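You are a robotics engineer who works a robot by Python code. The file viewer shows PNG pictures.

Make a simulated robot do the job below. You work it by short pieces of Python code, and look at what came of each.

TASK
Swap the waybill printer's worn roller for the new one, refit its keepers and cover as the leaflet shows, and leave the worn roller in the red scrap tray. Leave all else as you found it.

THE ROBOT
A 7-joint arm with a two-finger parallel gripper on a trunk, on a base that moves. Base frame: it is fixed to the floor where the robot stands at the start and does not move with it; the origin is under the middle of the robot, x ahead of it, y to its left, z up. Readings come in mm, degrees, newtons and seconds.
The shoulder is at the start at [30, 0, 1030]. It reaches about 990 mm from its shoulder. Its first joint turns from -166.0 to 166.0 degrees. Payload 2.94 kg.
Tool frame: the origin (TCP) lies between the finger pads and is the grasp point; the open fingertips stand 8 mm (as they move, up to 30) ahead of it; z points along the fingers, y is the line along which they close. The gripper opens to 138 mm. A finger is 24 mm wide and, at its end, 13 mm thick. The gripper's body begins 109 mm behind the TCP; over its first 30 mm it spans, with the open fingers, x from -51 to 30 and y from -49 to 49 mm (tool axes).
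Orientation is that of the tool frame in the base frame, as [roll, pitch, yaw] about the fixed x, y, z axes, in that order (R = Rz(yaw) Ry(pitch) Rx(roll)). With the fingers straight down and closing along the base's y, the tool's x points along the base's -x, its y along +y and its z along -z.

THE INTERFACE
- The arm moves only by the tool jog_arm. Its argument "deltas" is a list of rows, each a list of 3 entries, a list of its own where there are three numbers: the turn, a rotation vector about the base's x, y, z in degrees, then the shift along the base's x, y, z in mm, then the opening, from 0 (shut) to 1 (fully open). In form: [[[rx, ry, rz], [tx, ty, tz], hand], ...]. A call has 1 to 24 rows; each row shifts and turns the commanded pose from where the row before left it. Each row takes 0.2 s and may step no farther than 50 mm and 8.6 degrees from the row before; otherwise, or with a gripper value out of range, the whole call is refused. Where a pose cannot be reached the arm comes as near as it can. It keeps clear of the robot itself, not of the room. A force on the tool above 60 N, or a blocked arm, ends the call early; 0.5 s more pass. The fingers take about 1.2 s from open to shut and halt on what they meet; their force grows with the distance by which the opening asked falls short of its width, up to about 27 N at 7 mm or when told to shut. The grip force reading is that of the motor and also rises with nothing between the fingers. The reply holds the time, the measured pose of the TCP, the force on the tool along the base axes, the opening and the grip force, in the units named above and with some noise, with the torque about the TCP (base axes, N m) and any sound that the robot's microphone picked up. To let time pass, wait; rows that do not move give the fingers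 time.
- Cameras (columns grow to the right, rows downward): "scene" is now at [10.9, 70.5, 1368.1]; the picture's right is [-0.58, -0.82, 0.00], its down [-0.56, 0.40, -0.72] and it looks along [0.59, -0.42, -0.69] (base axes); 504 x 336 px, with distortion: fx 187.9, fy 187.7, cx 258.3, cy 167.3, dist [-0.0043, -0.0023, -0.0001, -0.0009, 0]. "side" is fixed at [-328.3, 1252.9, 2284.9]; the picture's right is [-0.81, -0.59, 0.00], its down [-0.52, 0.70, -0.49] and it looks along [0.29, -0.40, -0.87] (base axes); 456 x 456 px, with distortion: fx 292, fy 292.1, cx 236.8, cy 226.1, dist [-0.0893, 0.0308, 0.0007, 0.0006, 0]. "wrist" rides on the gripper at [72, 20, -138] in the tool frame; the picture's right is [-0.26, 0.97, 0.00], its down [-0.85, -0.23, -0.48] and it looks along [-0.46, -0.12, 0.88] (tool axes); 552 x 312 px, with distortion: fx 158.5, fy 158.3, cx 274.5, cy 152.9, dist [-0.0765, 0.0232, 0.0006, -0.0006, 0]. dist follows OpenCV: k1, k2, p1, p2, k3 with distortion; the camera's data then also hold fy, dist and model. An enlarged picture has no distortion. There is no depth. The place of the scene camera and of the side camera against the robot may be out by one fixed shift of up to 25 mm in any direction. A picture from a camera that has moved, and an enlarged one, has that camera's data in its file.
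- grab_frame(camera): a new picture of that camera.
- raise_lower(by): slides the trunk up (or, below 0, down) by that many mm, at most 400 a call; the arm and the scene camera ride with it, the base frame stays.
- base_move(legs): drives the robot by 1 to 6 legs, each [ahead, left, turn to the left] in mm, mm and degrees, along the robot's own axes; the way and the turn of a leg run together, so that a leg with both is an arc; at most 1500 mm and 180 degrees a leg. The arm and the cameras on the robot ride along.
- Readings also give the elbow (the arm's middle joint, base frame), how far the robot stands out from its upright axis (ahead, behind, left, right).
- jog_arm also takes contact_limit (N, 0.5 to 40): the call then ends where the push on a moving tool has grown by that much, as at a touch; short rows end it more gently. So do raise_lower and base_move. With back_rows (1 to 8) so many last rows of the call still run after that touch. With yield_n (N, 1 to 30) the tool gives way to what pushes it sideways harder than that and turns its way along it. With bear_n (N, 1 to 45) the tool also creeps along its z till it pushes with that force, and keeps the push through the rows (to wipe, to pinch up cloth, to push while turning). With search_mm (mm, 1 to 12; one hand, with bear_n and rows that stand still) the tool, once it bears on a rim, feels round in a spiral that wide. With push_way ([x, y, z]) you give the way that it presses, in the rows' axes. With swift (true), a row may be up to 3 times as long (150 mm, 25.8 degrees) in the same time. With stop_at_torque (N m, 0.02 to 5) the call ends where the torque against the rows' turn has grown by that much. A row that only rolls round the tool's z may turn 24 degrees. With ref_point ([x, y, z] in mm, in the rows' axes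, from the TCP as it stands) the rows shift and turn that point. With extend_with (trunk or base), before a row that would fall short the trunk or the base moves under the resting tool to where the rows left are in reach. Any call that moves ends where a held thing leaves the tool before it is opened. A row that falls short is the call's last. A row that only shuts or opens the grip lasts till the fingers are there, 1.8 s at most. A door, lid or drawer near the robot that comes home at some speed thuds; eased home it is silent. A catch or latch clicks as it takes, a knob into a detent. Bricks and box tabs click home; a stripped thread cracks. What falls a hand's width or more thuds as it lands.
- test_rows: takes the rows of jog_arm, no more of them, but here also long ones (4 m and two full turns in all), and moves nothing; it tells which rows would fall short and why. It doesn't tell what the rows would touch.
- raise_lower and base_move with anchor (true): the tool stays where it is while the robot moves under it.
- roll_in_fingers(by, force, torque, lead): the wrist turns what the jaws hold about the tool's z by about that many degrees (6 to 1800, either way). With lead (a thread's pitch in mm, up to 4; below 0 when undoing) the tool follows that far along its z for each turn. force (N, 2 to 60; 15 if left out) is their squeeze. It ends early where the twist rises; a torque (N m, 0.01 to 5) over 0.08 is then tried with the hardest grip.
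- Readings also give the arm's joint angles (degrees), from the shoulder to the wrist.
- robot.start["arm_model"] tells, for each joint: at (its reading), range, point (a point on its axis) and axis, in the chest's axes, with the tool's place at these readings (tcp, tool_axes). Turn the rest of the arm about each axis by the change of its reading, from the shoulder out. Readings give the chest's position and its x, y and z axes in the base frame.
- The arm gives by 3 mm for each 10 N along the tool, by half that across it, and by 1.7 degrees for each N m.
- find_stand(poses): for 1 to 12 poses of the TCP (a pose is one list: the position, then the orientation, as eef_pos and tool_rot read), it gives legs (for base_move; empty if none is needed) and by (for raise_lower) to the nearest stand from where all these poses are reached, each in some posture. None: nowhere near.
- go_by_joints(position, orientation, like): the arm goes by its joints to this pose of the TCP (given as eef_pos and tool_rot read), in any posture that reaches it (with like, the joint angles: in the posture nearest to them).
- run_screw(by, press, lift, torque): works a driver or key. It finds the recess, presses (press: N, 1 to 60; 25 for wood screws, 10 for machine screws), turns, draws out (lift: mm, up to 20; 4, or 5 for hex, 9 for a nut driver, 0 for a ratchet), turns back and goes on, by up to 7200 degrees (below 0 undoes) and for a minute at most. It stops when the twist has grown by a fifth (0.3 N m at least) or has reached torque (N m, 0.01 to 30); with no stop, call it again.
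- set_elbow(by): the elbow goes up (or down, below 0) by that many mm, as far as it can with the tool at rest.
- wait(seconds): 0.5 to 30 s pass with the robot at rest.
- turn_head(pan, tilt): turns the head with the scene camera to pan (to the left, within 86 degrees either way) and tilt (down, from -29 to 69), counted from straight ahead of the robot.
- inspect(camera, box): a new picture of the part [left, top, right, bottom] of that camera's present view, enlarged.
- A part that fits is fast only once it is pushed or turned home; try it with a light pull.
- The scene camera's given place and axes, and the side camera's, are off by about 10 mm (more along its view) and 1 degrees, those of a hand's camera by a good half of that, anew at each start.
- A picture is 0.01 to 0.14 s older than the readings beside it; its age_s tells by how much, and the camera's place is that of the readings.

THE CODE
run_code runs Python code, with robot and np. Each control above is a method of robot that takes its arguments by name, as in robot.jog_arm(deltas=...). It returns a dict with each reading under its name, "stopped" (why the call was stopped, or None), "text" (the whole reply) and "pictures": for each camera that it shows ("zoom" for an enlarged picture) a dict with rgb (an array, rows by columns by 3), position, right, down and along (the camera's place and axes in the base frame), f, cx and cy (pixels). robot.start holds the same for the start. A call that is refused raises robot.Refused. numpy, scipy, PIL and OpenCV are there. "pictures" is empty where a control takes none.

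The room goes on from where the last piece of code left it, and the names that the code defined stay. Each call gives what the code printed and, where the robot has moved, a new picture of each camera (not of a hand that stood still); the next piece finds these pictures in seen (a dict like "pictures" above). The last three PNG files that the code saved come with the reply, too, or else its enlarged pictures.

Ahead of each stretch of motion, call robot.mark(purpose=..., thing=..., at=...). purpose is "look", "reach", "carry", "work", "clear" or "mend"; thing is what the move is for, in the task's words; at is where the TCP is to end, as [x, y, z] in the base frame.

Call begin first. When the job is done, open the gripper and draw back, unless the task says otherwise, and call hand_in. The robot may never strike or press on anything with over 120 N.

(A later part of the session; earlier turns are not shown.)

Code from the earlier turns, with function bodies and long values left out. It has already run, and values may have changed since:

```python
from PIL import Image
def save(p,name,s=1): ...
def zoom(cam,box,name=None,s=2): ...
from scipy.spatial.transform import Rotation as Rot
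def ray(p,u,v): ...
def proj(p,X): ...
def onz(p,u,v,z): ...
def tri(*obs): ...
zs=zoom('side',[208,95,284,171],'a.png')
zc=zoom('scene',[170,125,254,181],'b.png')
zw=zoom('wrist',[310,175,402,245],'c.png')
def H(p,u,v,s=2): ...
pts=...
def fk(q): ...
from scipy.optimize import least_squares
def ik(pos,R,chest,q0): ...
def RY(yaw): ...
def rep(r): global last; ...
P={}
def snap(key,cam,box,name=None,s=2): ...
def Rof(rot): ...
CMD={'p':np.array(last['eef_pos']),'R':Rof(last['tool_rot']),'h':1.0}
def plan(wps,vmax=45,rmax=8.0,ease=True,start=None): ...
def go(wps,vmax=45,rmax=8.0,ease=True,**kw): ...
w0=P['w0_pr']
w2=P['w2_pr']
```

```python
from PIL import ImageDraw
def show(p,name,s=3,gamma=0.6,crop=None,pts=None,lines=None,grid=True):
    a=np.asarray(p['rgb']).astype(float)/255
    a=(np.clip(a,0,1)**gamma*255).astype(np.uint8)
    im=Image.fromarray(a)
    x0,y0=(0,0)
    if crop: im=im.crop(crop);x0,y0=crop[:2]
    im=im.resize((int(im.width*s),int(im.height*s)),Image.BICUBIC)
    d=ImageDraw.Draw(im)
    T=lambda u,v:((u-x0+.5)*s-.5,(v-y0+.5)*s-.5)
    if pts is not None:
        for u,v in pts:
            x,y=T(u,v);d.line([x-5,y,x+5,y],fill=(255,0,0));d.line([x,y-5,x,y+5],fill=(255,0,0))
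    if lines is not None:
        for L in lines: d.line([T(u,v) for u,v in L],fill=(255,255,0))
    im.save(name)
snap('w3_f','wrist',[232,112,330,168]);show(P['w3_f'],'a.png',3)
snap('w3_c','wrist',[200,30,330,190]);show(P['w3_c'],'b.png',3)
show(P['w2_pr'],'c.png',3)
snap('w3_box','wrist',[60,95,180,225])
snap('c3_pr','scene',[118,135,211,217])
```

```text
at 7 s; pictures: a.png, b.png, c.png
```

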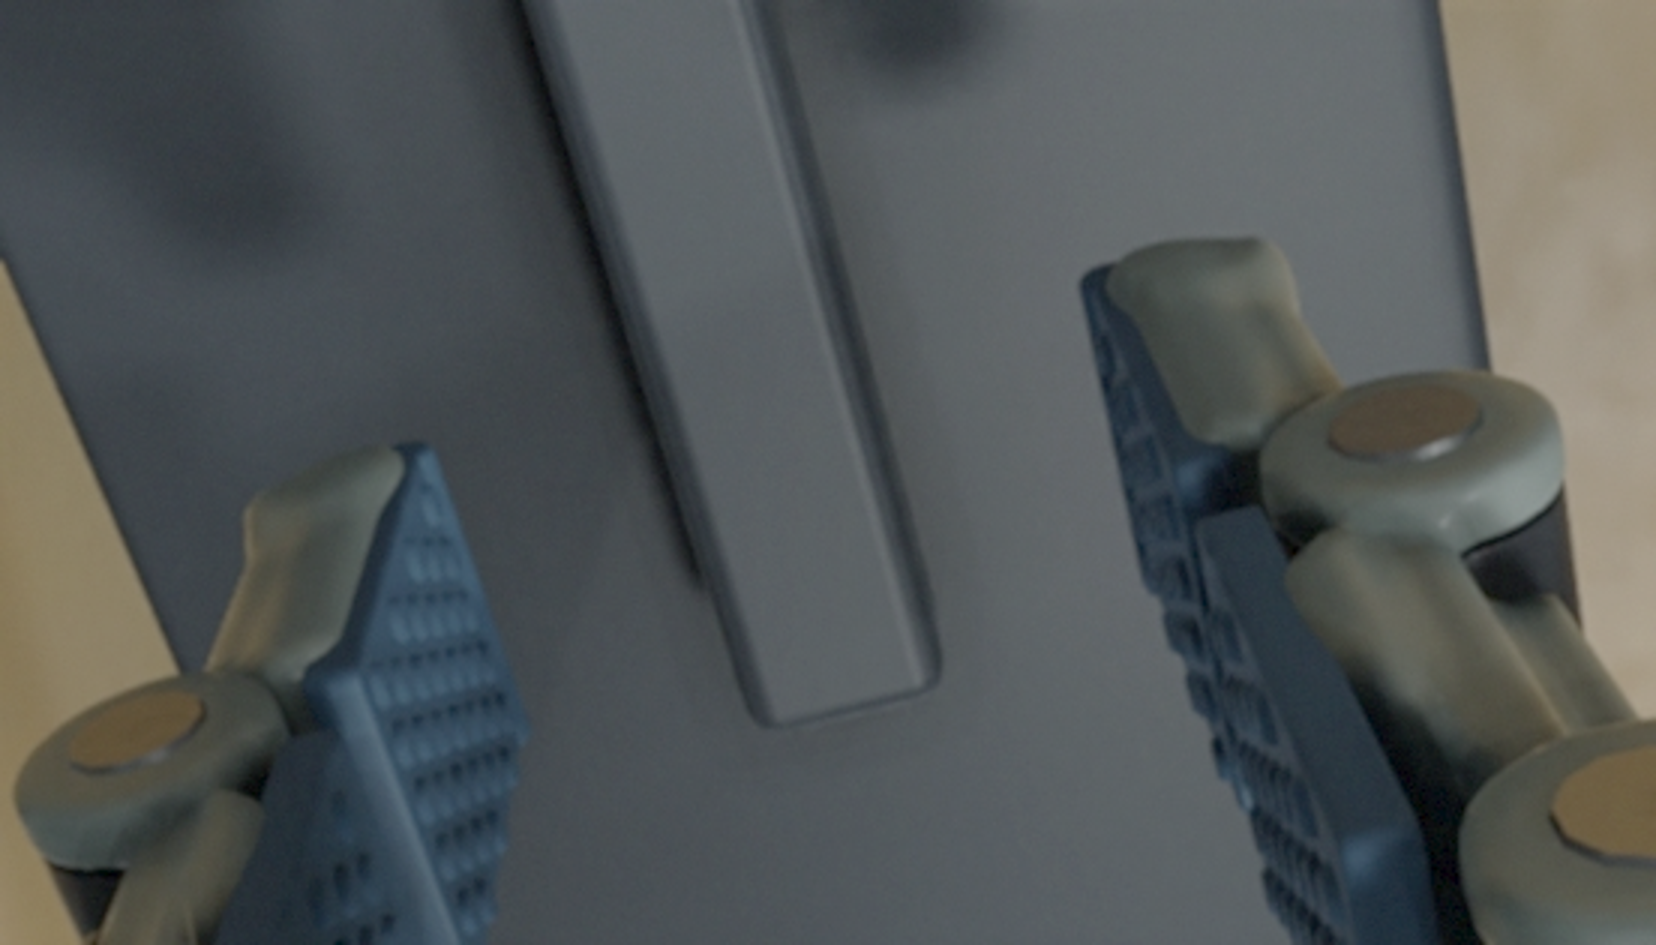

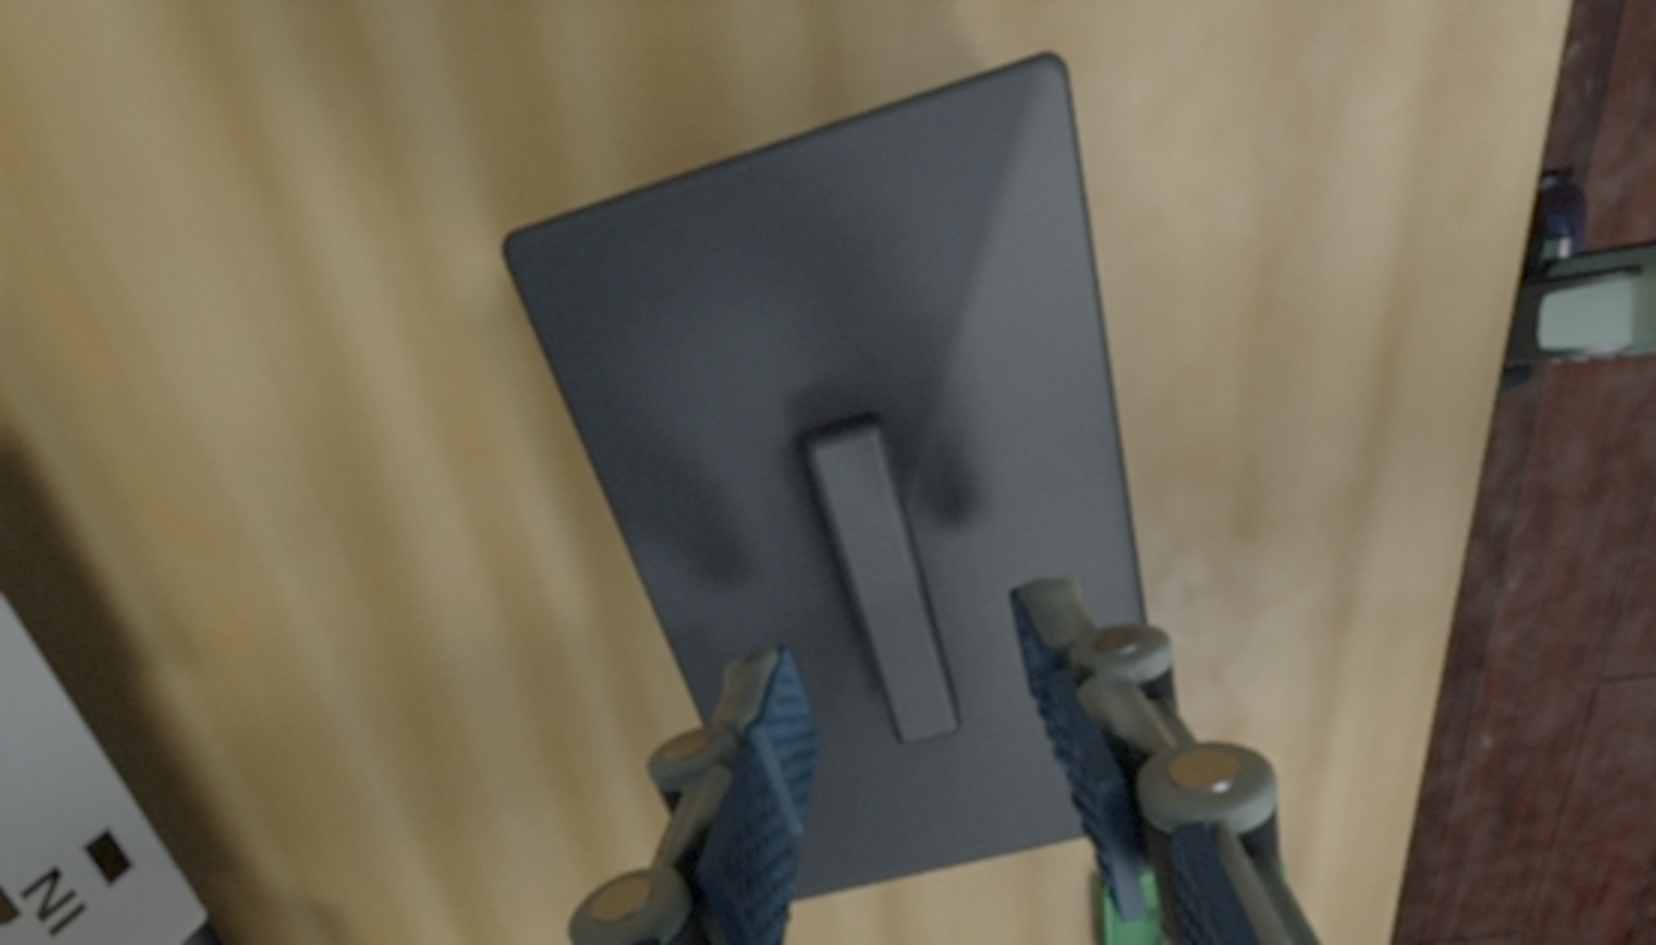

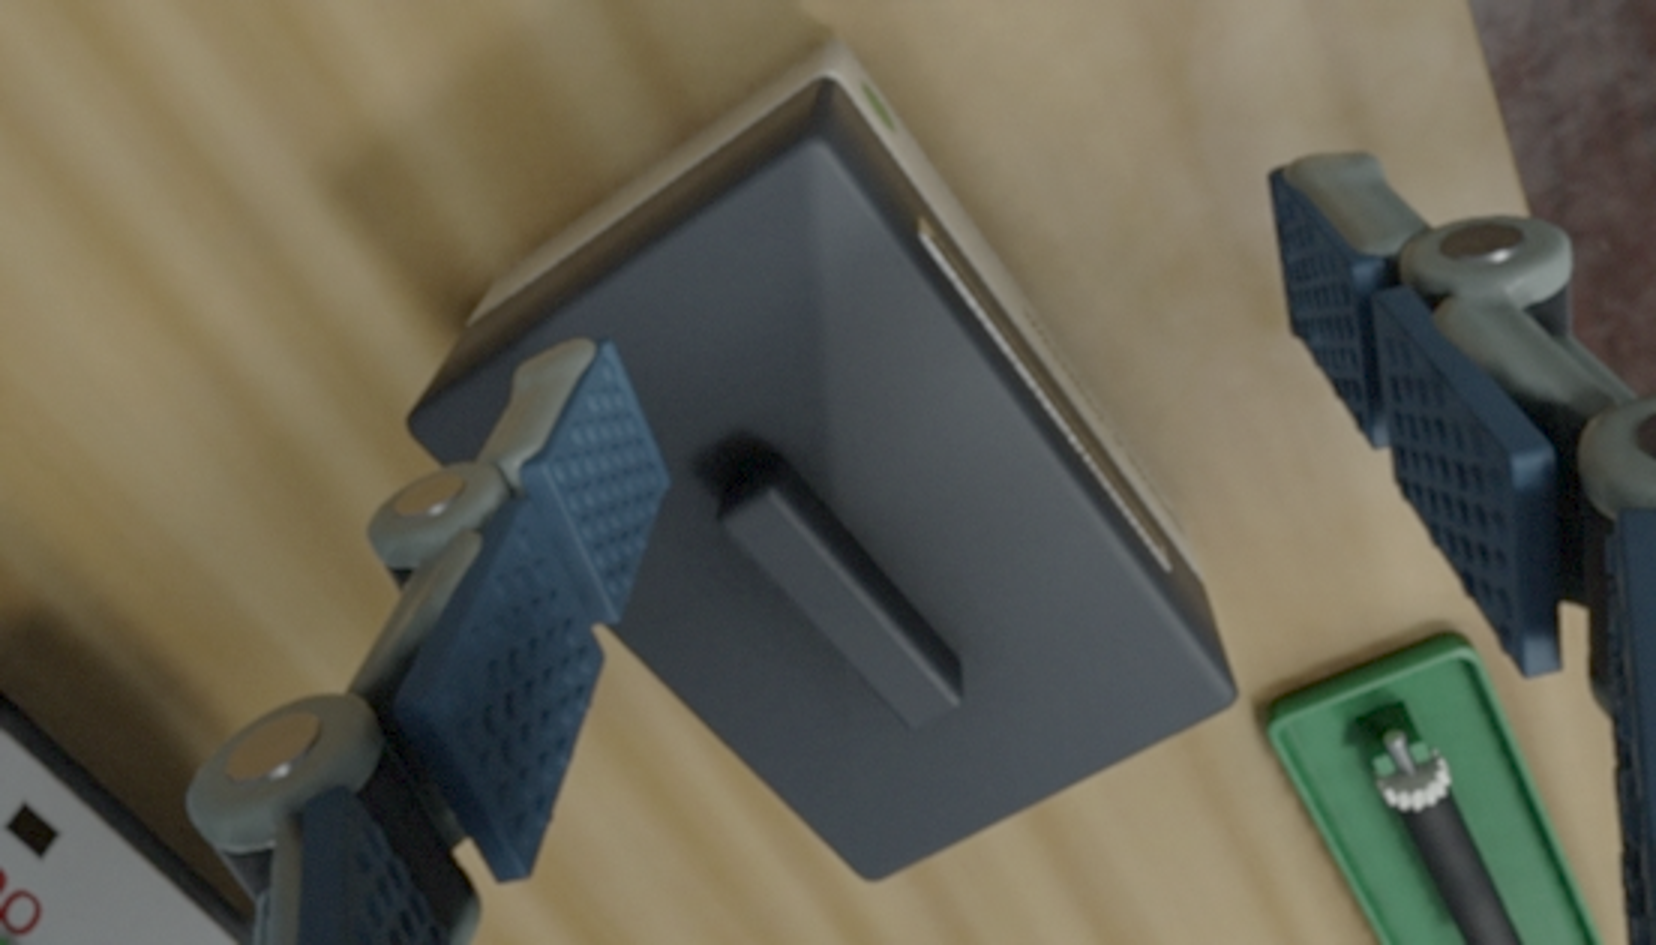

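```python
OBS=[]  # (point name, view key, u, v, sigma px)
def ob(name,key,u,v,s,sig=1.0): OBS.append((name,key,(u+.5)/s-.5,(v+.5)/s-.5,sig))
for k,o in pts.items():
    for (p,u,v) in o:
        key={id(zs):'s0_pr',id(zc):'c0_pr',id(zw):'w0_pr'}[id(p)]
        ob(k,key,u,v,2,1.0 if k in('green','slotL_top','slotR_top') else 2)
for k,b in [('green',(828,367)),('slotL_top',(390,479)),('slotR_top',(744,298)),('FLtop',(246,503)),('FRtop',(828,207)),('BLtop',(133,271)),('BRtop',(682,28)),('hFL',(354,271)),('hFR',(595,163)),('FRbot',(884,374))]: ob(k,'c1_pr',*b,2,1.0 if k in('green','slotL_top','slotR_top') else 2)
for k,b in [('FRtop',(820,141)),('BRtop',(402,421)),('BLtop',(872,887)),('FLtop',(1241,700)),('hFR',(775,487)),('hFL',(962,701)),('slotR_top',(922,234)),('slotL_top',(1168,571)),('green',(879,107)),('hBR',(724,517)),('hBL',(915,730))]: ob(k,'w2_pr',*b,3,1.2)
for k,b in [('FRtop',(1063,46)),('BRtop',(498,237)),('hFR',(880,424)),('hBR',(809,443)),('hFL',(959,728)),('hBL',(902,744))]: ob(k,'w3_c',*b,3,1.0)
ob('rR','c0_ro',742,196,2);ob('rR','c1_ro',798,157,2);ob('rR','w2_ro',414,210,2);ob('rR','s0_pr',394,622,2)
ob('rL','c0_ro',198,438,2);ob('rL','c1_ro',133,469,2);ob('rL','s0_pr',231,776,2)
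ob('redBL','w0_red',712,368,2,2);ob('redBL','w1_red',851,352,2,2);ob('redBL','s0_red',268,483,2,2)
ob('redFL','w1_red',697,130,2,2);ob('redFL','s0_red',418,520,2,2)
ob('redFR','w1_red',216,365,2,2);ob('redFR','s0_red',494,345,2,2)
ob('redBR','w1_red',400,544,2,2);ob('redBR','s0_red',348,313,2,2)
ob('g2','w2',221,540,2,.7);ob('g2','s3',167,299,2,.7);ob('g2','s2',51,419,2,.7)
ob('o2','w2',240,494,2,.7);ob('o2','w3',96,388,3,.7);ob('o2','s3',178,344,2,.7);ob('o2','s2',62,464,2,.7)
ob('i2','w3',243,604,3,.7);ob('i2','s3',93,410,2,.7);ob('i2','w3_c',109,856,3,.7)
ob('oN','w2',32,312,2,.7);ob('oN','s2',242,324,2,.7)
# fingertip corners: (view, opening id, opening, sx, sy, u, v, s)
FO=[('w3_f',45.3,1,-1,431,442,3),('w3_f',45.3,-1,-1,530,735,3),('w3_f',45.3,1,1,1078,277,3),('w3_f',45.3,-1,1,1146,590,3),
('w2_pr',89.3,1,-1,612,341,3),('w2_pr',89.3,-1,-1,670,482,3),('w2_pr',89.3,1,1,1268,173,3),('w2_pr',89.3,-1,1,1293,335,3),
('w1_red',137.9,1,-1,247,12,2),('w1_red',137.9,-1,-1,326,165,2)]
CAMT=np.array([72,20,-138.])
def camR(p): return np.array([p['right'],p['down'],p['along']],float)
CAL={'wrist':np.zeros(6),'scene':np.zeros(6),'side':np.zeros(6)}
def corr(p,c=None,d=None):
    c=CAL[p['cam']] if c is None else c
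    R=camR(p);q=dict(p)
    pos=np.array(p['position'])+R.T@c[:3]
    R2=Rot.from_rotvec(np.radians(c[3:6])).as_matrix()@R
    if d is not None:
        Rd=Rot.from_rotvec(np.radians(d[3:])).as_matrix();pos=pos+d[:3];R2=R2@Rd.T
    q['position']=pos;q['right'],q['down'],q['along']=R2
    return q
def pj(p,X):
    c=(np.atleast_2d(X)-p['position'])@camR(p).T
    return np.c_[p['cx']+p['f']*c[:,0]/c[:,2],p['cy']+p['f']*c[:,1]/c[:,2]]
# nominal wrist camera in tool frame, from all views
Rs=[(Rof(P[k]['rot']).as_matrix().T@camR(P[k]).T) for k in P if P[k]['cam']=='wrist']
ts=[Rof(P[k]['rot']).as_matrix().T@(P[k]['position']-P[k]['eef']) for k in P if P[k]['cam']=='wrist']
with np.printoptions(precision=3): print(np.array(ts));print(np.mean(Rs,0).T)
RT=Rot.from_matrix(np.mean(Rs,0)).as_matrix().T; CAMT=np.mean(ts,0)
def toolview(p):
    q=dict(p);q['position']=CAMT;q['right'],q['down'],q['along']=RT;return q
def BA(verbose=True):
    names=sorted({o[0] for o in OBS});grp=sorted({o[1].split('_')[0] for o in OBS if o[1][0] in 'wc'})
    ops=sorted({f[1] for f in FO})
    X0=[tri(*[(corr(P[o[1]]),o[2],o[3]) for o in OBS if o[0]==n])[0] for n in names]
    x0=np.r_[CAL['wrist'],CAL['scene'],CAL['side'],12,0,np.full(len(ops),15.),np.zeros(6*len(grp)),np.ravel(X0)]
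    i1=20+len(ops);i2=i1+6*len(grp)
    def f(x):
        C={'wrist':x[:6],'scene':x[6:12],'side':x[12:18]};D=dict(zip(grp,x[i1:i2].reshape(-1,6)));X=dict(zip(names,x[i2:].reshape(-1,3)))
        V={k:corr(P[k],C[P[k]['cam']],D.get(k.split('_')[0])) for k in {o[1] for o in OBS}}
        res=[(pj(V[k],X[n])[0]-(u,v))/sg for n,k,u,v,sg in OBS]
        for k,op,sx,sy,u,v,s in FO:
            res.append((pj(corr(toolview(P[k]),C['wrist']),[sx*x[18],sy*(op/2+x[19]),x[20+ops.index(op)]])[0]-((u+.5)/s-.5,(v+.5)/s-.5))/1.5)
        pr=[x[:3]/4,x[3:6]/.5,x[6:9]/20,x[9:12]/1,x[12:15]/20,x[15:18]/1,[(x[18]-11.5)/.7,x[19]/.7,(x[20+ops.index(137.9)]-8)/1]]
        for g in grp: pr.append(D[g]/np.array([1,1,1,.15,.15,.15] if g in('w0','c0') else [.3,.3,.3,.08,.08,.08]))
        return np.concatenate(res+pr)
    s=least_squares(f,x0,loss='soft_l1',f_scale=1.5);x=s.x
    CAL.update({'wrist':x[:6],'scene':x[6:12],'side':x[12:18]})
    sd=np.sqrt(np.diag(np.linalg.inv(s.jac.T@s.jac)))
    X=dict(zip(names,x[i2:].reshape(-1,3)))
    if verbose:
        with np.printoptions(precision=2):
            print(CAL,'sd wrist',sd[:6]);print('wrist off tool',RT.T@x[:3]);print('halfw,dy',x[18:20],'tip z',dict(zip(ops,x[20:i1].round(1))),'cost',s.cost,len(s.fun))
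        for j,n in enumerate(names): print(n,X[n],sd[i2+3*j:i2+3*j+3])
        for j,o in enumerate(OBS):
            if np.abs(s.fun[2*j:2*j+2]).max()>2.5: print('bad',o[:2],s.fun[2*j:2*j+2])
        print('finger res',s.fun[2*len(OBS):2*len(OBS)+2*len(FO)])
    return X
X=BA()
```

```text
[[  73.239   20.039 -137.038]
 [  73.239   20.039 -137.038]
 [  73.106   20.769 -138.637]
 [  73.106   20.769 -138.637]
 [  73.106   20.769 -138.637]
 [  71.181   19.656 -139.015]
 [  71.181   19.656 -139.015]
 [  71.181   19.656 -139.015]
 [  72.563   20.309 -138.696]
 [  72.563   20.309 -138.696]
 [  72.563   20.309 -138.696]
 [  72.563   20.309 -138.696]]
[[-0.262  0.965  0.001]
 [-0.849 -0.23  -0.476]
 [-0.46  -0.126  0.879]]
{'wrist': array([-5.44, -2.04,  0.16,  0.29,  0.06, -0.22]), 'scene': array([10.6 , 19.26, -7.26,  0.67, -0.31,  0.08]), 'side': array([ 1.12,  6.18,  0.94,  0.36, -0.06, -0.17])} sd wrist [0.77 0.85 1.34 0.2  0.23 0.16]
wrist off tool [ 3.09 -4.8   1.11]
halfw,dy [11.83 -0.16] tip z {45.3: np.float64(27.9), 89.3: np.float64(23.4), 137.9: np.float64(7.9)} cost 14.153742552516091 245
BLtop [648.7 -23.2 867.2] [1.5 1.4 2.3]
BRtop [ 663.5 -209.8  867.3] [1.2 0.9 2.3]
FLbot [529.3 -33.9 781.5] [2.3 1.7 3. ]
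FLtop [528.9 -33.7 867.9] [1.1 1.2 2.1]
FRbot [ 541.  -218.4  782.7] [3.7 1.4 4.1]
FRtop [ 542.7 -218.7  869.7] [0.7 0.8 1.9]
g2 [ 807.  -162.   930.6] [2.1 1.4 2.2]
green [ 540.1 -201.4  800.1] [1.1 0.9 2.2]
hBL [600.3 -80.9 884.1] [1.1 2.3 3.7]
hBR [ 606.4 -158.2  883.4] [1.  1.1 3.1]
hFL [585.3 -83.5 885.3] [0.8 1.  1.9]
hFR [ 590.6 -159.9  885.6] [0.7 0.8 1.9]
i2 [812.6 -91.6 891.5] [2.  1.3 2.2]
o2 [ 807.2 -171.5  892.4] [2.2 1.1 2.3]
oN [ 796.2 -351.6  892.3] [3.1 1.7 3.1]
rL [505.6 222.8 801.1] [1.9 2.  2.9]
rR [502.   69.8 799.6] [1.1 1.4 2.3]
redBL [ 518.8 -534.6  808.3] [3.5 2.2 4.1]
redBR [ 566.9 -720.8  809.1] [6.2 5.2 6.3]
redFL [ 415.3 -558.3  810. ] [3.4 2.3 5.1]
redFR [ 461.9 -742.4  814.7] [6.5 7.2 8.4]
slotL_top [529.8 -68.6 850.9] [1. 1. 2.]
slotR_top [ 538.1 -183.4  851.5] [0.9 0.8 2. ]
finger res [-0.2  0.6  0.8  0.1 -0.1  0.1 -0.  -0.7 -0.6 -0.2  0.1  0.4  0.  -0.5
 -0.  -0.2 -0.4  0.   0.2 -0.2]
at 7 s; pictures: none, as the robot has not moved
```

```python
def grip(h,n=1,**kw):
    r=rep(robot.jog_arm(deltas=[[[0,0,0],[0,0,0],h]]*n,**kw));CMD['h']=h
    return r
go([((595.8,-121,925),274.45,0.27),((595.8,-121,900),274.45,0.25)],vmax=22)
snap('w4','wrist',[190,30,370,220]);show(P['w4'],'a.png',2.5)
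if not last['stopped'] and abs(last['wrist_force'][2])<3:
    r=grip(0.0);print(r['text'])
    snap('w5','wrist',[190,30,370,220]);show(P['w5'],'b.png',2.5)
    snap('s5','side',[212,82,288,158]);show(P['s5'],'c.png',2)
```

```text
t 8.2 pos [595.1, -121.1, 900.9] rot [-179.5, 0.2, -85.3] F [-0.9, 0.2, -0.2] M [0.0, 0.0, 0.02] open 34.4 grip 0.1 stop None
["joints allow a turn about the tool's z of: [300.0, -130.0]"]
  err [-0.7 -0.1  0.9] [0.24, -0.48, 0.25] q [-15.5, 30.1, -8.5, 91.5, 5.2, 58.5, -89.1] chest z 1028.7
t 8.9 pos [595.2, -121.0, 901.0] rot [-179.5, 0.2, -85.3] F [-0.2, 0.0, -0.2] M [0.03, 0.01, -0.01] open 18.0 grip 26.8 stop None
t: 8.9
eef_pos: [595.2, -121.0, 901.0]
tool_rot: [-179.5, 0.2, -85.3]
wrist_force: [-0.2, 0.0, -0.2]
mean force: [0.26, 0.28, 0.52]
moment: [0.03, 0.01, -0.01]
opening: 18.0
grip_force: 26.8
joint angles: [-15.5, 30.1, -8.5, 91.5, 5.1, 58.4, -89.1]
elbow: [279.8, -157.0, 1320.7]
joints allow a turn about the tool's z of: [300.0, -130.0]
trunk travel left (down, up): [-250.0, 204.0]
robot x, y, heading: [42.3, -207.8, 0.0]
stands out: [599.0, 283.0, 283.0, 283.0]
chest position: [44.2, -207.2, 1028.7]
chest axes: [[1.0, 0.0017, 0.0], [-0.0017, 1.0, 0.0], [0.0, 0.0, 1.0]]
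head pan, tilt: [-35.4, 43.6]
at 9 s; pictures: scene, wrist, side, a.png, b.png, c.png
```

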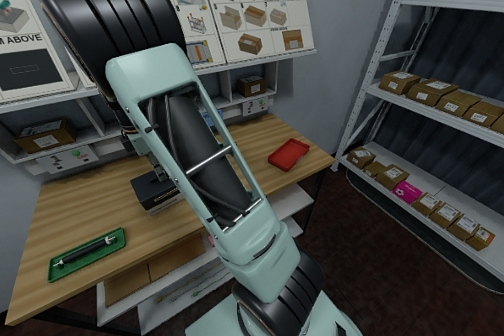

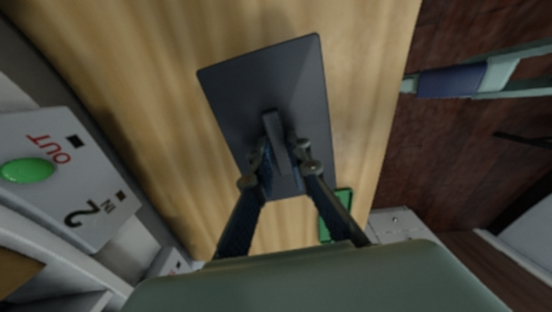

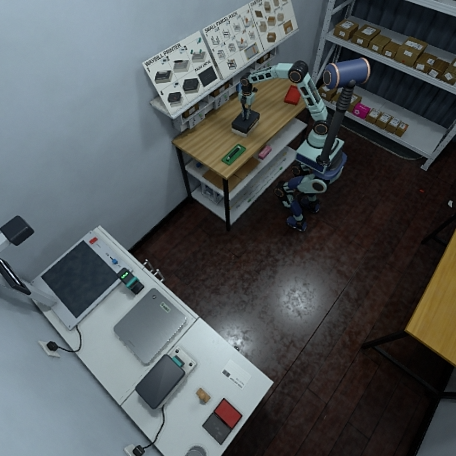

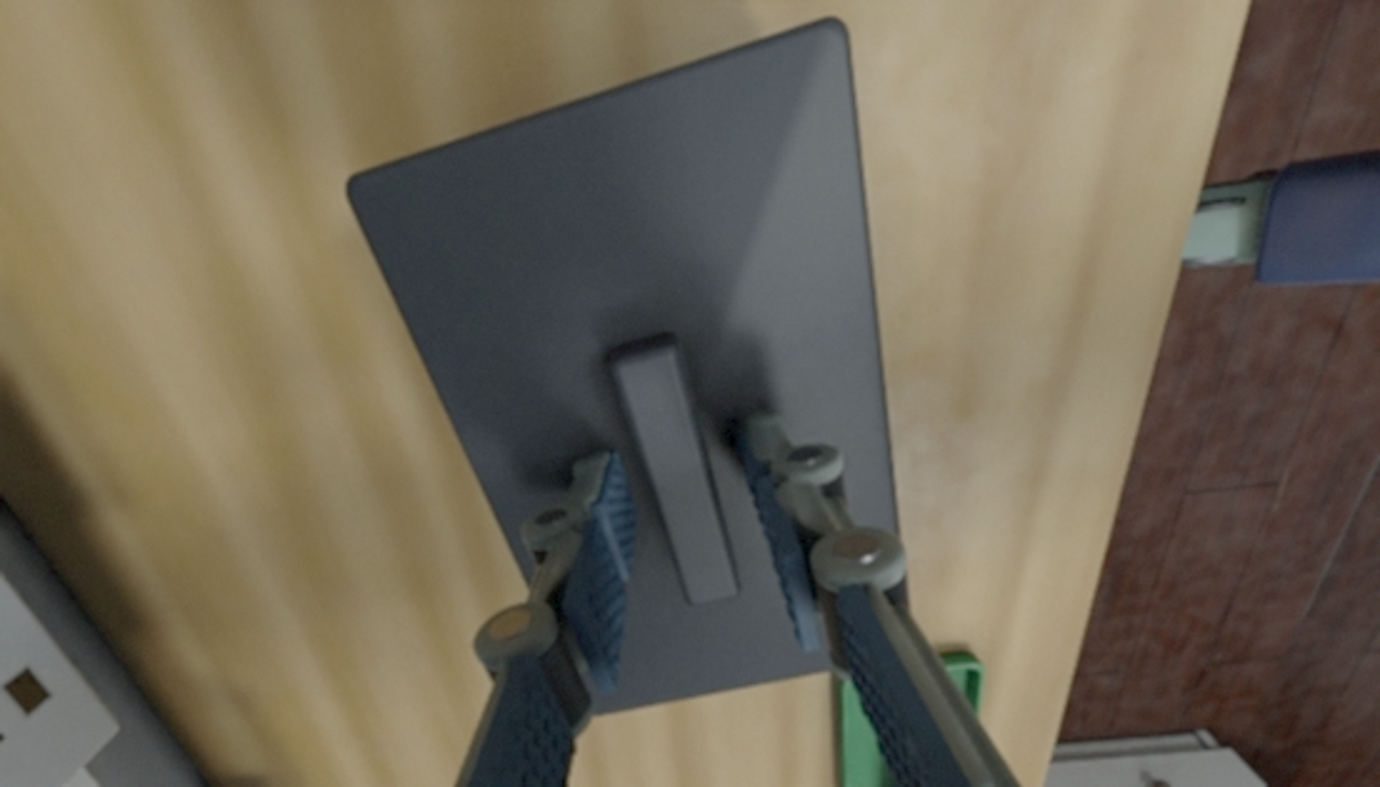

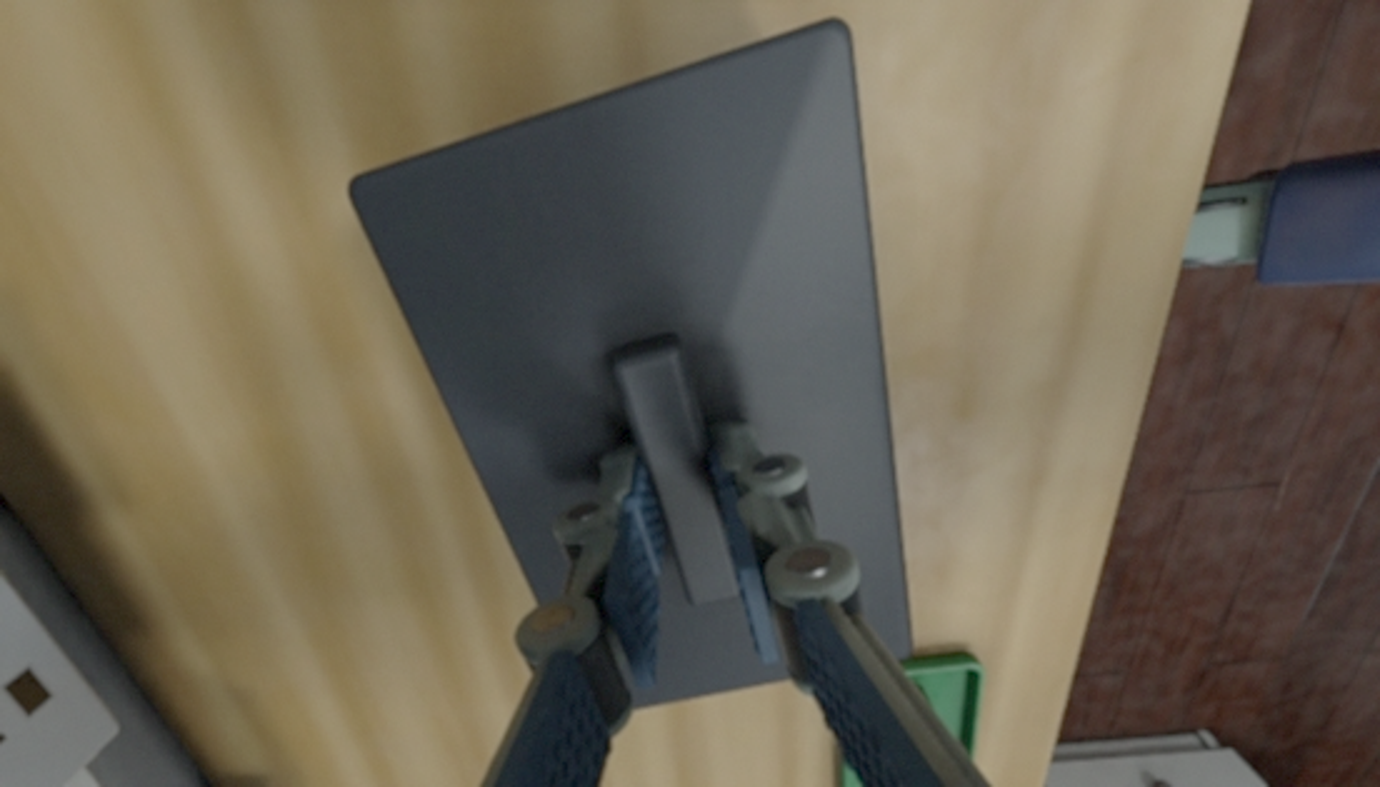

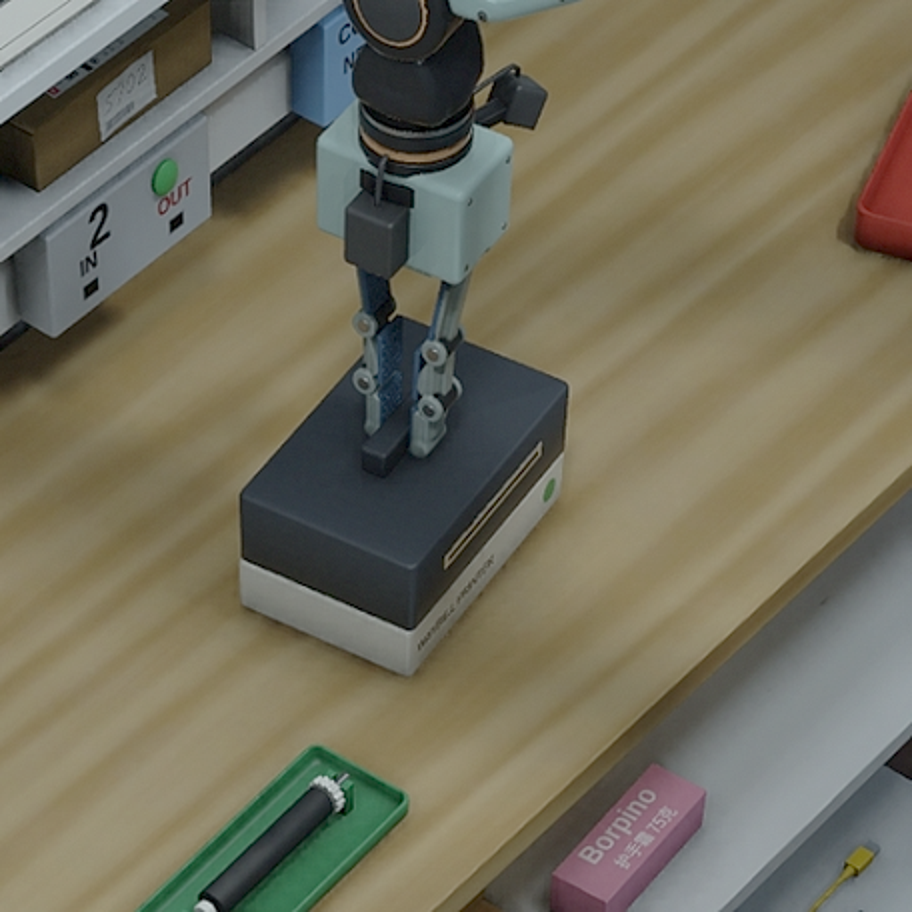

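```python
G={'cover':dict(cmd=CMD['p'].copy(),eef=np.array(last['eef_pos']),rot=np.array(last['tool_rot']))}
robot.mark(purpose='carry',thing='printer cover',at=[595.8,-121,920])
go([((595.8,-121,920),None,None)],vmax=5)
snap('s6','side',[212,82,288,158]);show(P['s6'],'c.png',2)
snap('w6','wrist',[190,30,370,220]);show(P['w6'],'b.png',2.5)
```

```text
t 10.5 pos [596.9, -121.4, 919.1] rot [-179.5, 0.2, -85.3] F [-0.2, -0.3, -1.5] M [0.04, 0.0, 0.02] open 18.0 grip 26.6 stop None
["joints allow a turn about the tool's z of: [300.0, -130.0]"]
  err [ 1.1 -0.4 -0.9] [0.24, -0.48, 0.25] q [-15.3, 28.8, -8.5, 90.1, 4.8, 61.1, -88.9] chest z 1028.7
at 11 s; pictures: scene, wrist, side, c.png, b.png
```

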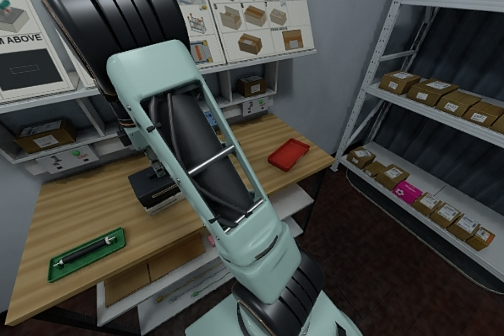

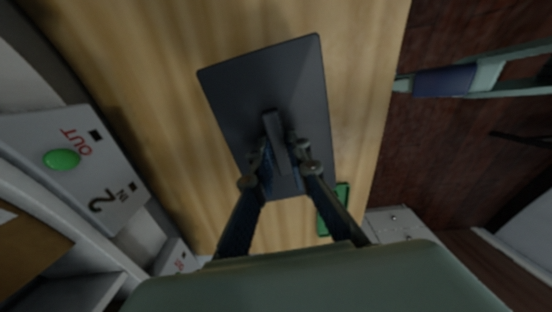

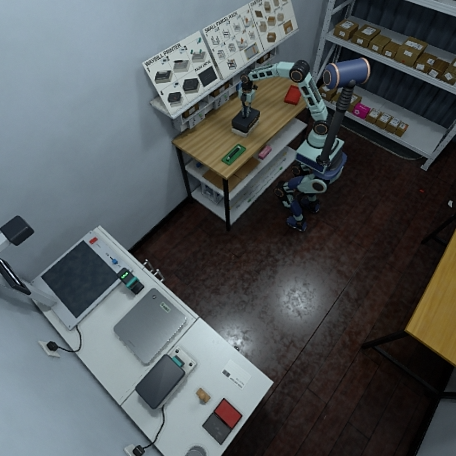

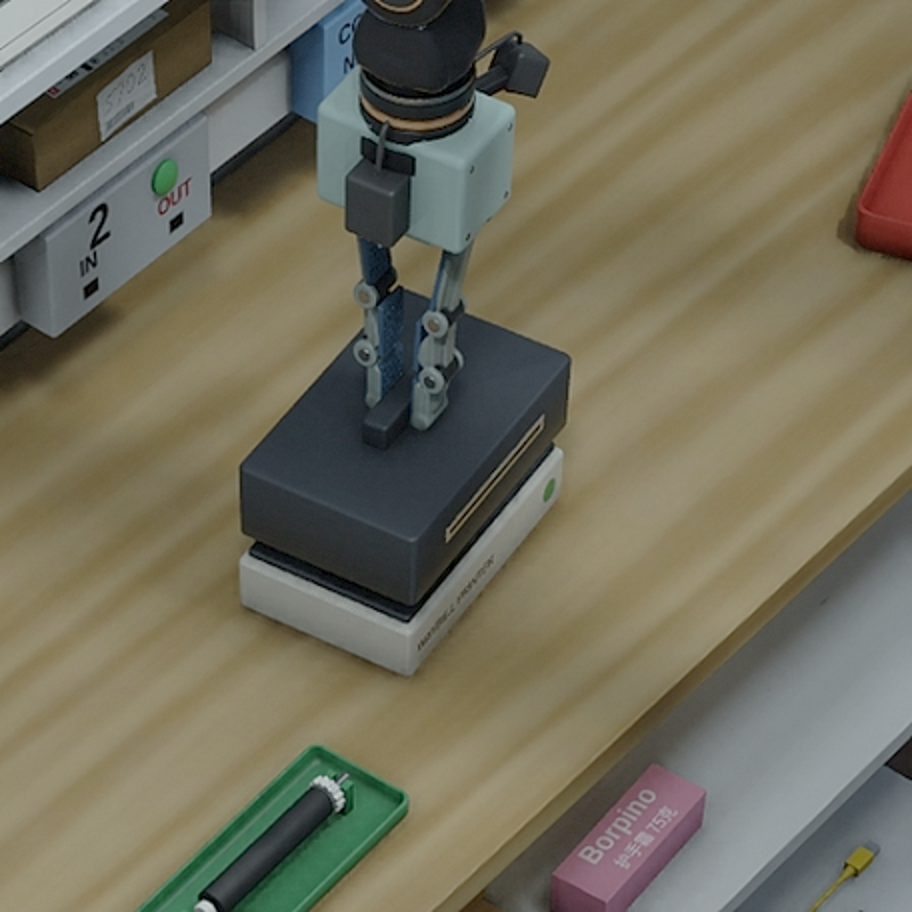

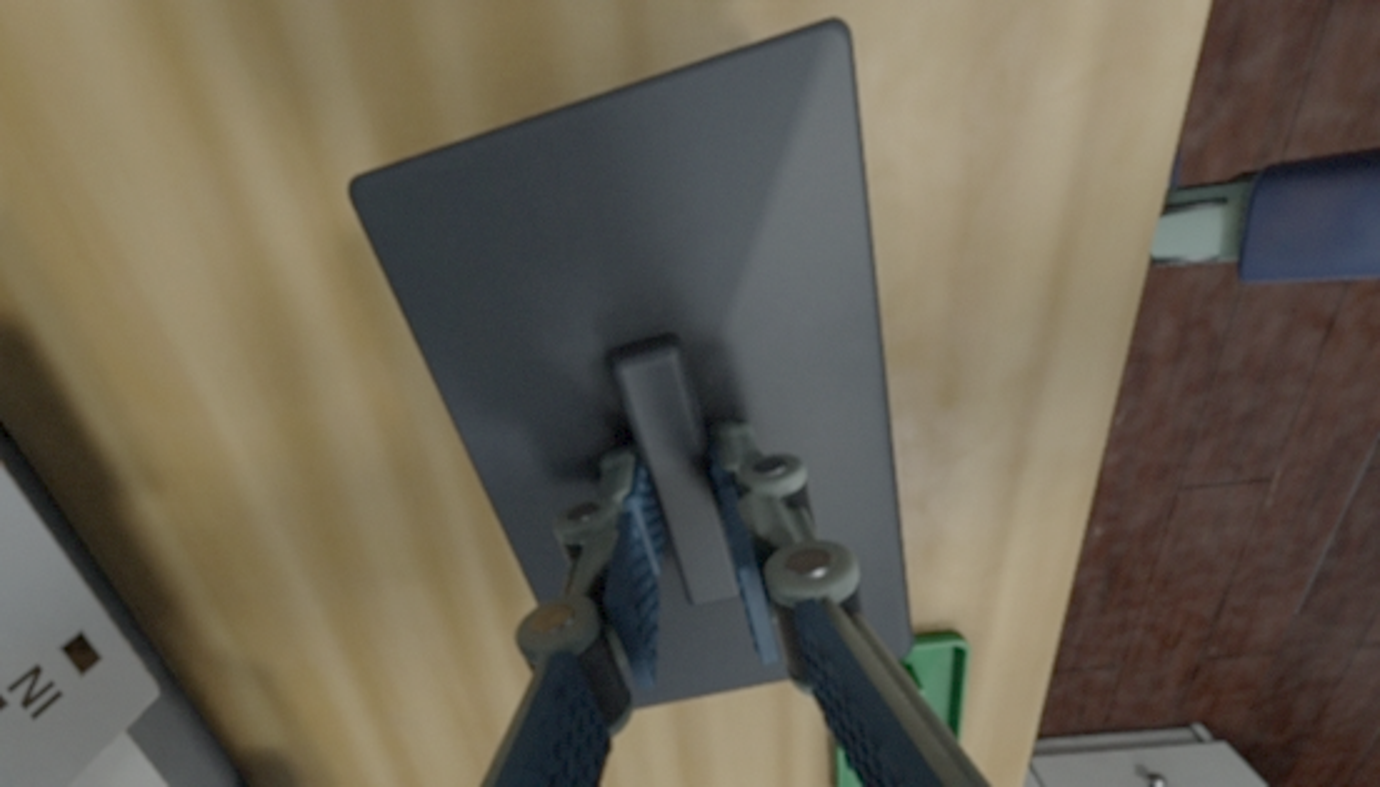

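```python
robot.mark(purpose='carry',thing='printer cover',at=[605,-400,866])
go([((595.8,-121,962),None,None),((597,-150,972),None,None),((604,-335,965),None,None),((605,-392,925),None,None),((605,-400,878),None,None)],vmax=32)
snap('s7','side',[212,82,288,158]);show(P['s7'],'c.png',2)
snap('c7','scene',[118,155,211,217]);show(P['c7'],'b.png',3)
```

```text
t 13.5 pos [604.7, -399.2, 876.8] rot [-180.0, 0.0, -85.4] F [-0.4, 1.1, -1.2] M [-0.02, -0.02, -0.02] open 18.0 grip 26.8 stop None
["joints allow a turn about the tool's z of: [320.0, -90.0]"]
  err [-0.3  0.8 -1.2] [0.0, -0.0, 0.15] q [12.3, 37.6, -11.7, 83.2, 8.3, 60.1, -120.3] chest z 1028.8
at 13 s; pictures: scene, wrist, side, c.png, b.png
```

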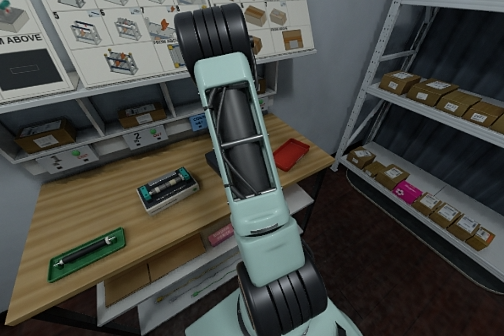

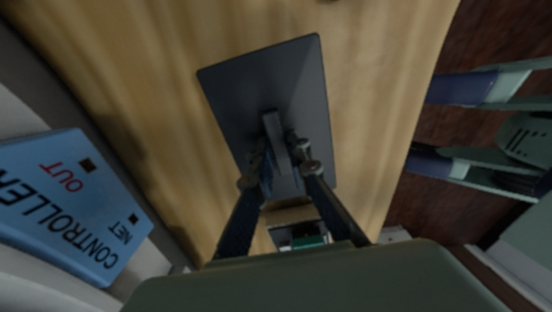

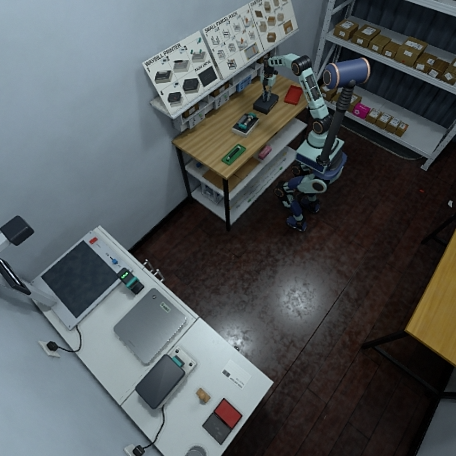

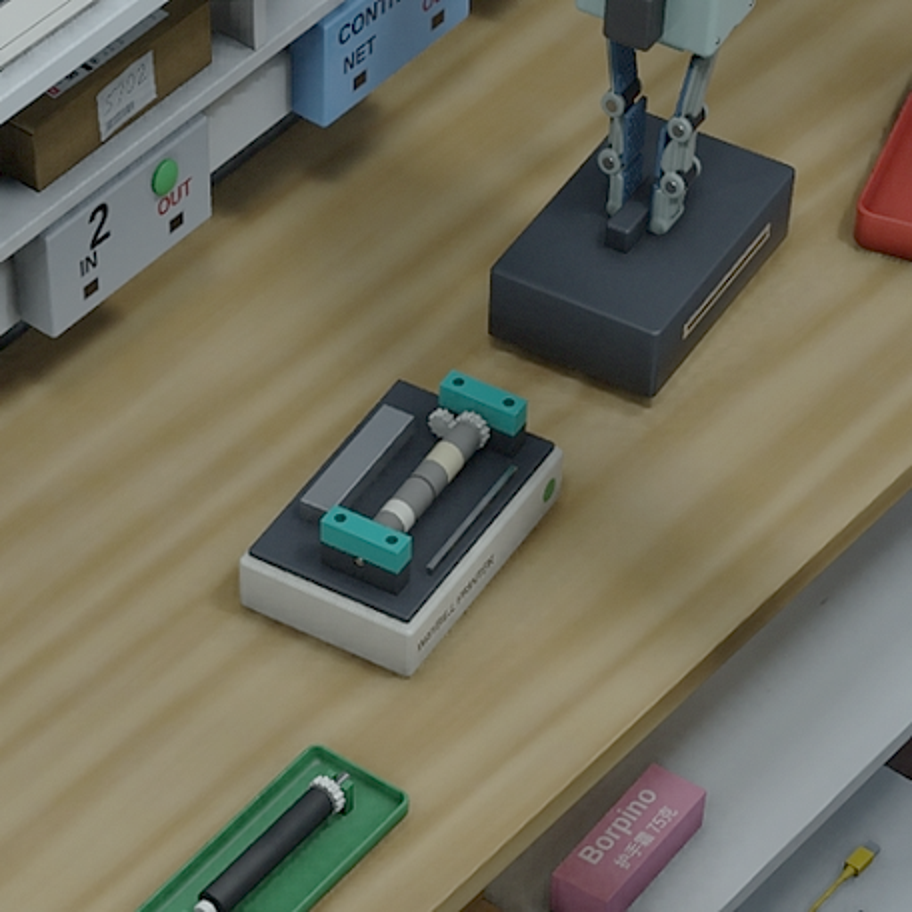

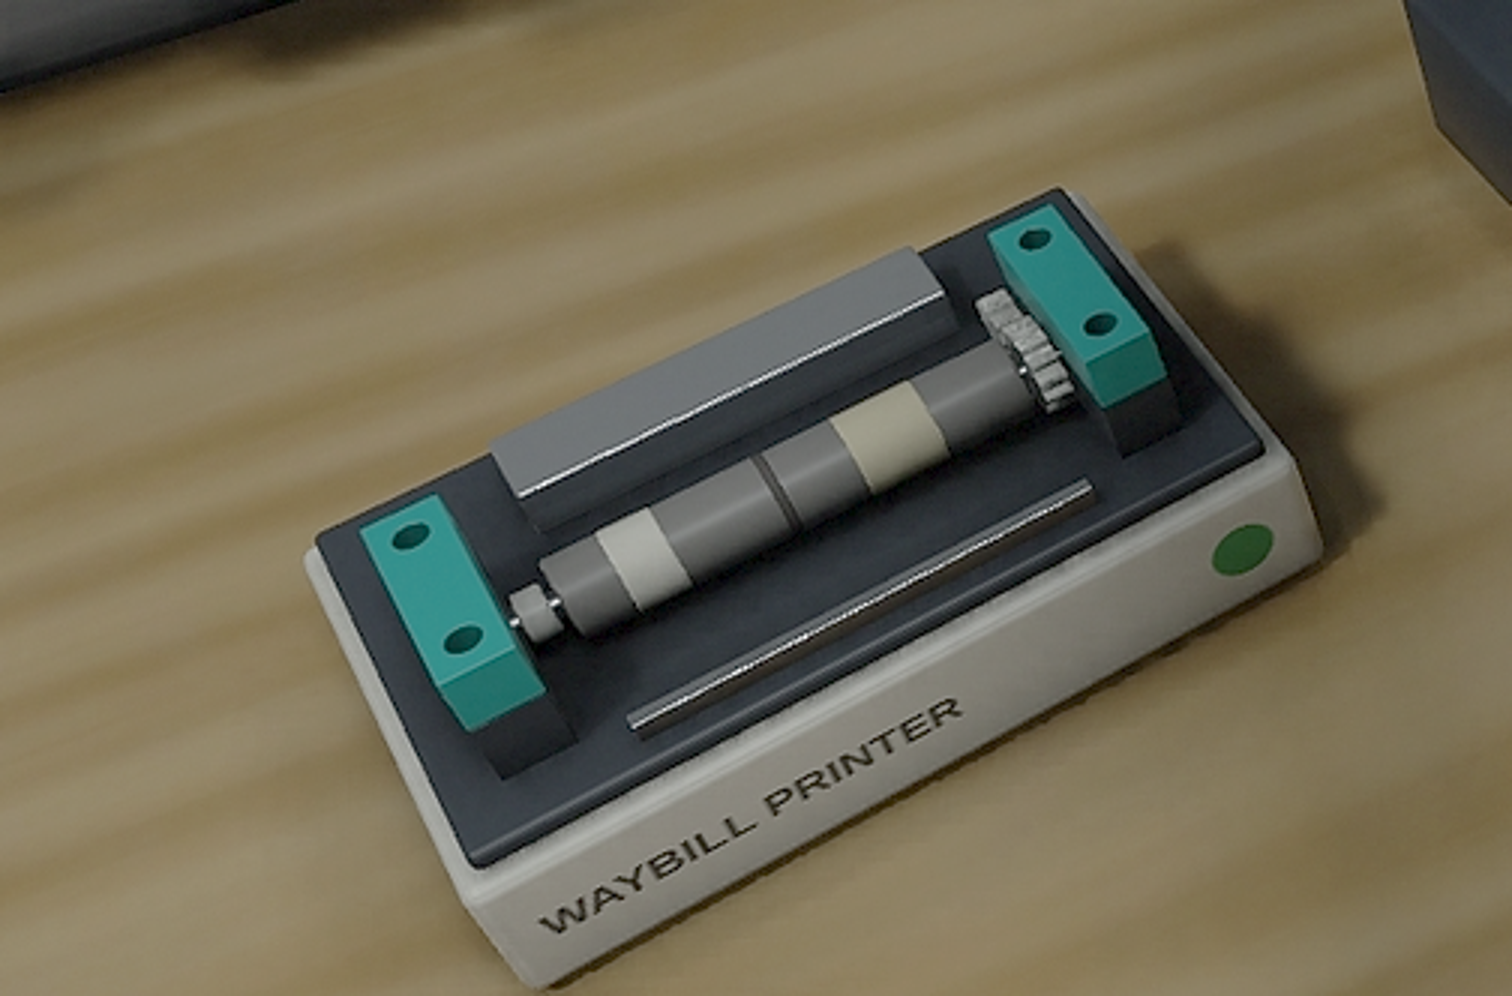

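```python
r=go([((605,-400,858),None,None)],vmax=2.5,ease=False,contact_limit=3)
for n,a,b in [('kRb',(458,382),(1035,238)),('kRf',(508,402),(1100,323)),('kLb',(341,517),(410,535)),('kLf',(391,539),(463,639)),('green',(549,490),(1242,549))]:
    ob(n,'s7',*a,2,.6);ob(n,'c7',*b,3,.6)
    print(n,tri(H(corr(P['s7']),*a),H(corr(P['c7']),*b,3)))
s7=corr(P['s7']);c7=corr(P['c7'])
for n,a,b in [('kL FL top',(396,551),(441,686)),('kL FR top',(411,535),(520,646)),('kL BL top',(321,520),(359,529)),('kL FL bot',(396,573),(468,731)),('head FL',(323,510),(519,497)),('head FR',(414,414),(944,293)),('deck FL',(410,615),(477,864)),('bar L',(430,569),(632,724))]:
    print(n,tri(H(s7,*a),H(c7,*b,3)))
```

```text
t 15.9 pos [604.6, -398.0, 859.4] rot [-179.8, 0.1, -85.5] F [-0.1, 0.7, 0.4] M [0.09, -0.07, 0.03] open 18.0 grip 27.1 stop stopped in row 8: the force on the tool changed by as much as was asked; the commanded pose now lies on the row's line, as far along as the tool got
t: 15.9
eef_pos: [604.6, -398.0, 859.4]
tool_rot: [-179.8, 0.1, -85.5]
wrist_force: [-0.1, 0.7, 0.4]
moment: [0.09, -0.07, 0.03]
opening: 18.0
grip_force: 27.1
joint angles: [12.6, 38.7, -11.3, 84.2, 8.5, 57.8, -120.5]
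elbow: [321.4, -267.1, 1290.2]
joints allow a turn about the tool's z of: [330.0, -90.0]
trunk travel left (down, up): [-250.0, 204.0]
robot x, y, heading: [42.3, -207.8, 0.0]
stands out: [609.0, 283.0, 283.0, 292.0]
chest position: [44.2, -207.2, 1028.8]
chest axes: [[1.0, 0.0017, 0.0001], [-0.0017, 1.0, 0.0], [-0.0001, 0.0, 1.0]]
head pan, tilt: [-35.4, 43.6]
stopped in row 8: the force on the tool changed by as much as was asked; the commanded pose now lies on the row's line, as far along as the tool got
  err [0. 0. 0.] [0.12, -0.19, 0.05] q [12.6, 38.7, -11.3, 84.2, 8.5, 57.8, -120.5] chest z 1028.8
kRb (array([ 604.8, -190.7,  858.2]), [0.1, 0.1])
kRf (array([ 569.3, -193.4,  858.6]), [0.1, 0.1])
kLb (array([593.7, -51.8, 858.3]), [0.1, 0.1])
kLf (array([558.7, -54.5, 857.9]), [0.2, 0.2])
green (array([ 540. , -201.5,  800.7]), [0.3, 0.3])
kL FL top (array([550.1, -48.1, 857.2]), [0.8, 0.8])
kL FR top (array([550.4, -63.8, 858.1]), [0.6, 0.6])
kL BL top (array([602.3, -43.2, 857.7]), [0.0, 0.0])
kL FL bot (array([549.5, -47.3, 842. ]), [0.2, 0.2])
head FL (array([619.9, -70.6, 834.6]), [1.5, 1.5])
head FR (array([ 621.9, -169.1,  839.3]), [0.7, 0.7])
deck FL (array([531.7, -38.3, 824.7]), [1.1, 1.1])
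bar L (array([543. , -74. , 829.6]), [0.3, 0.3])
at 16 s; pictures: scene, wrist, side
```

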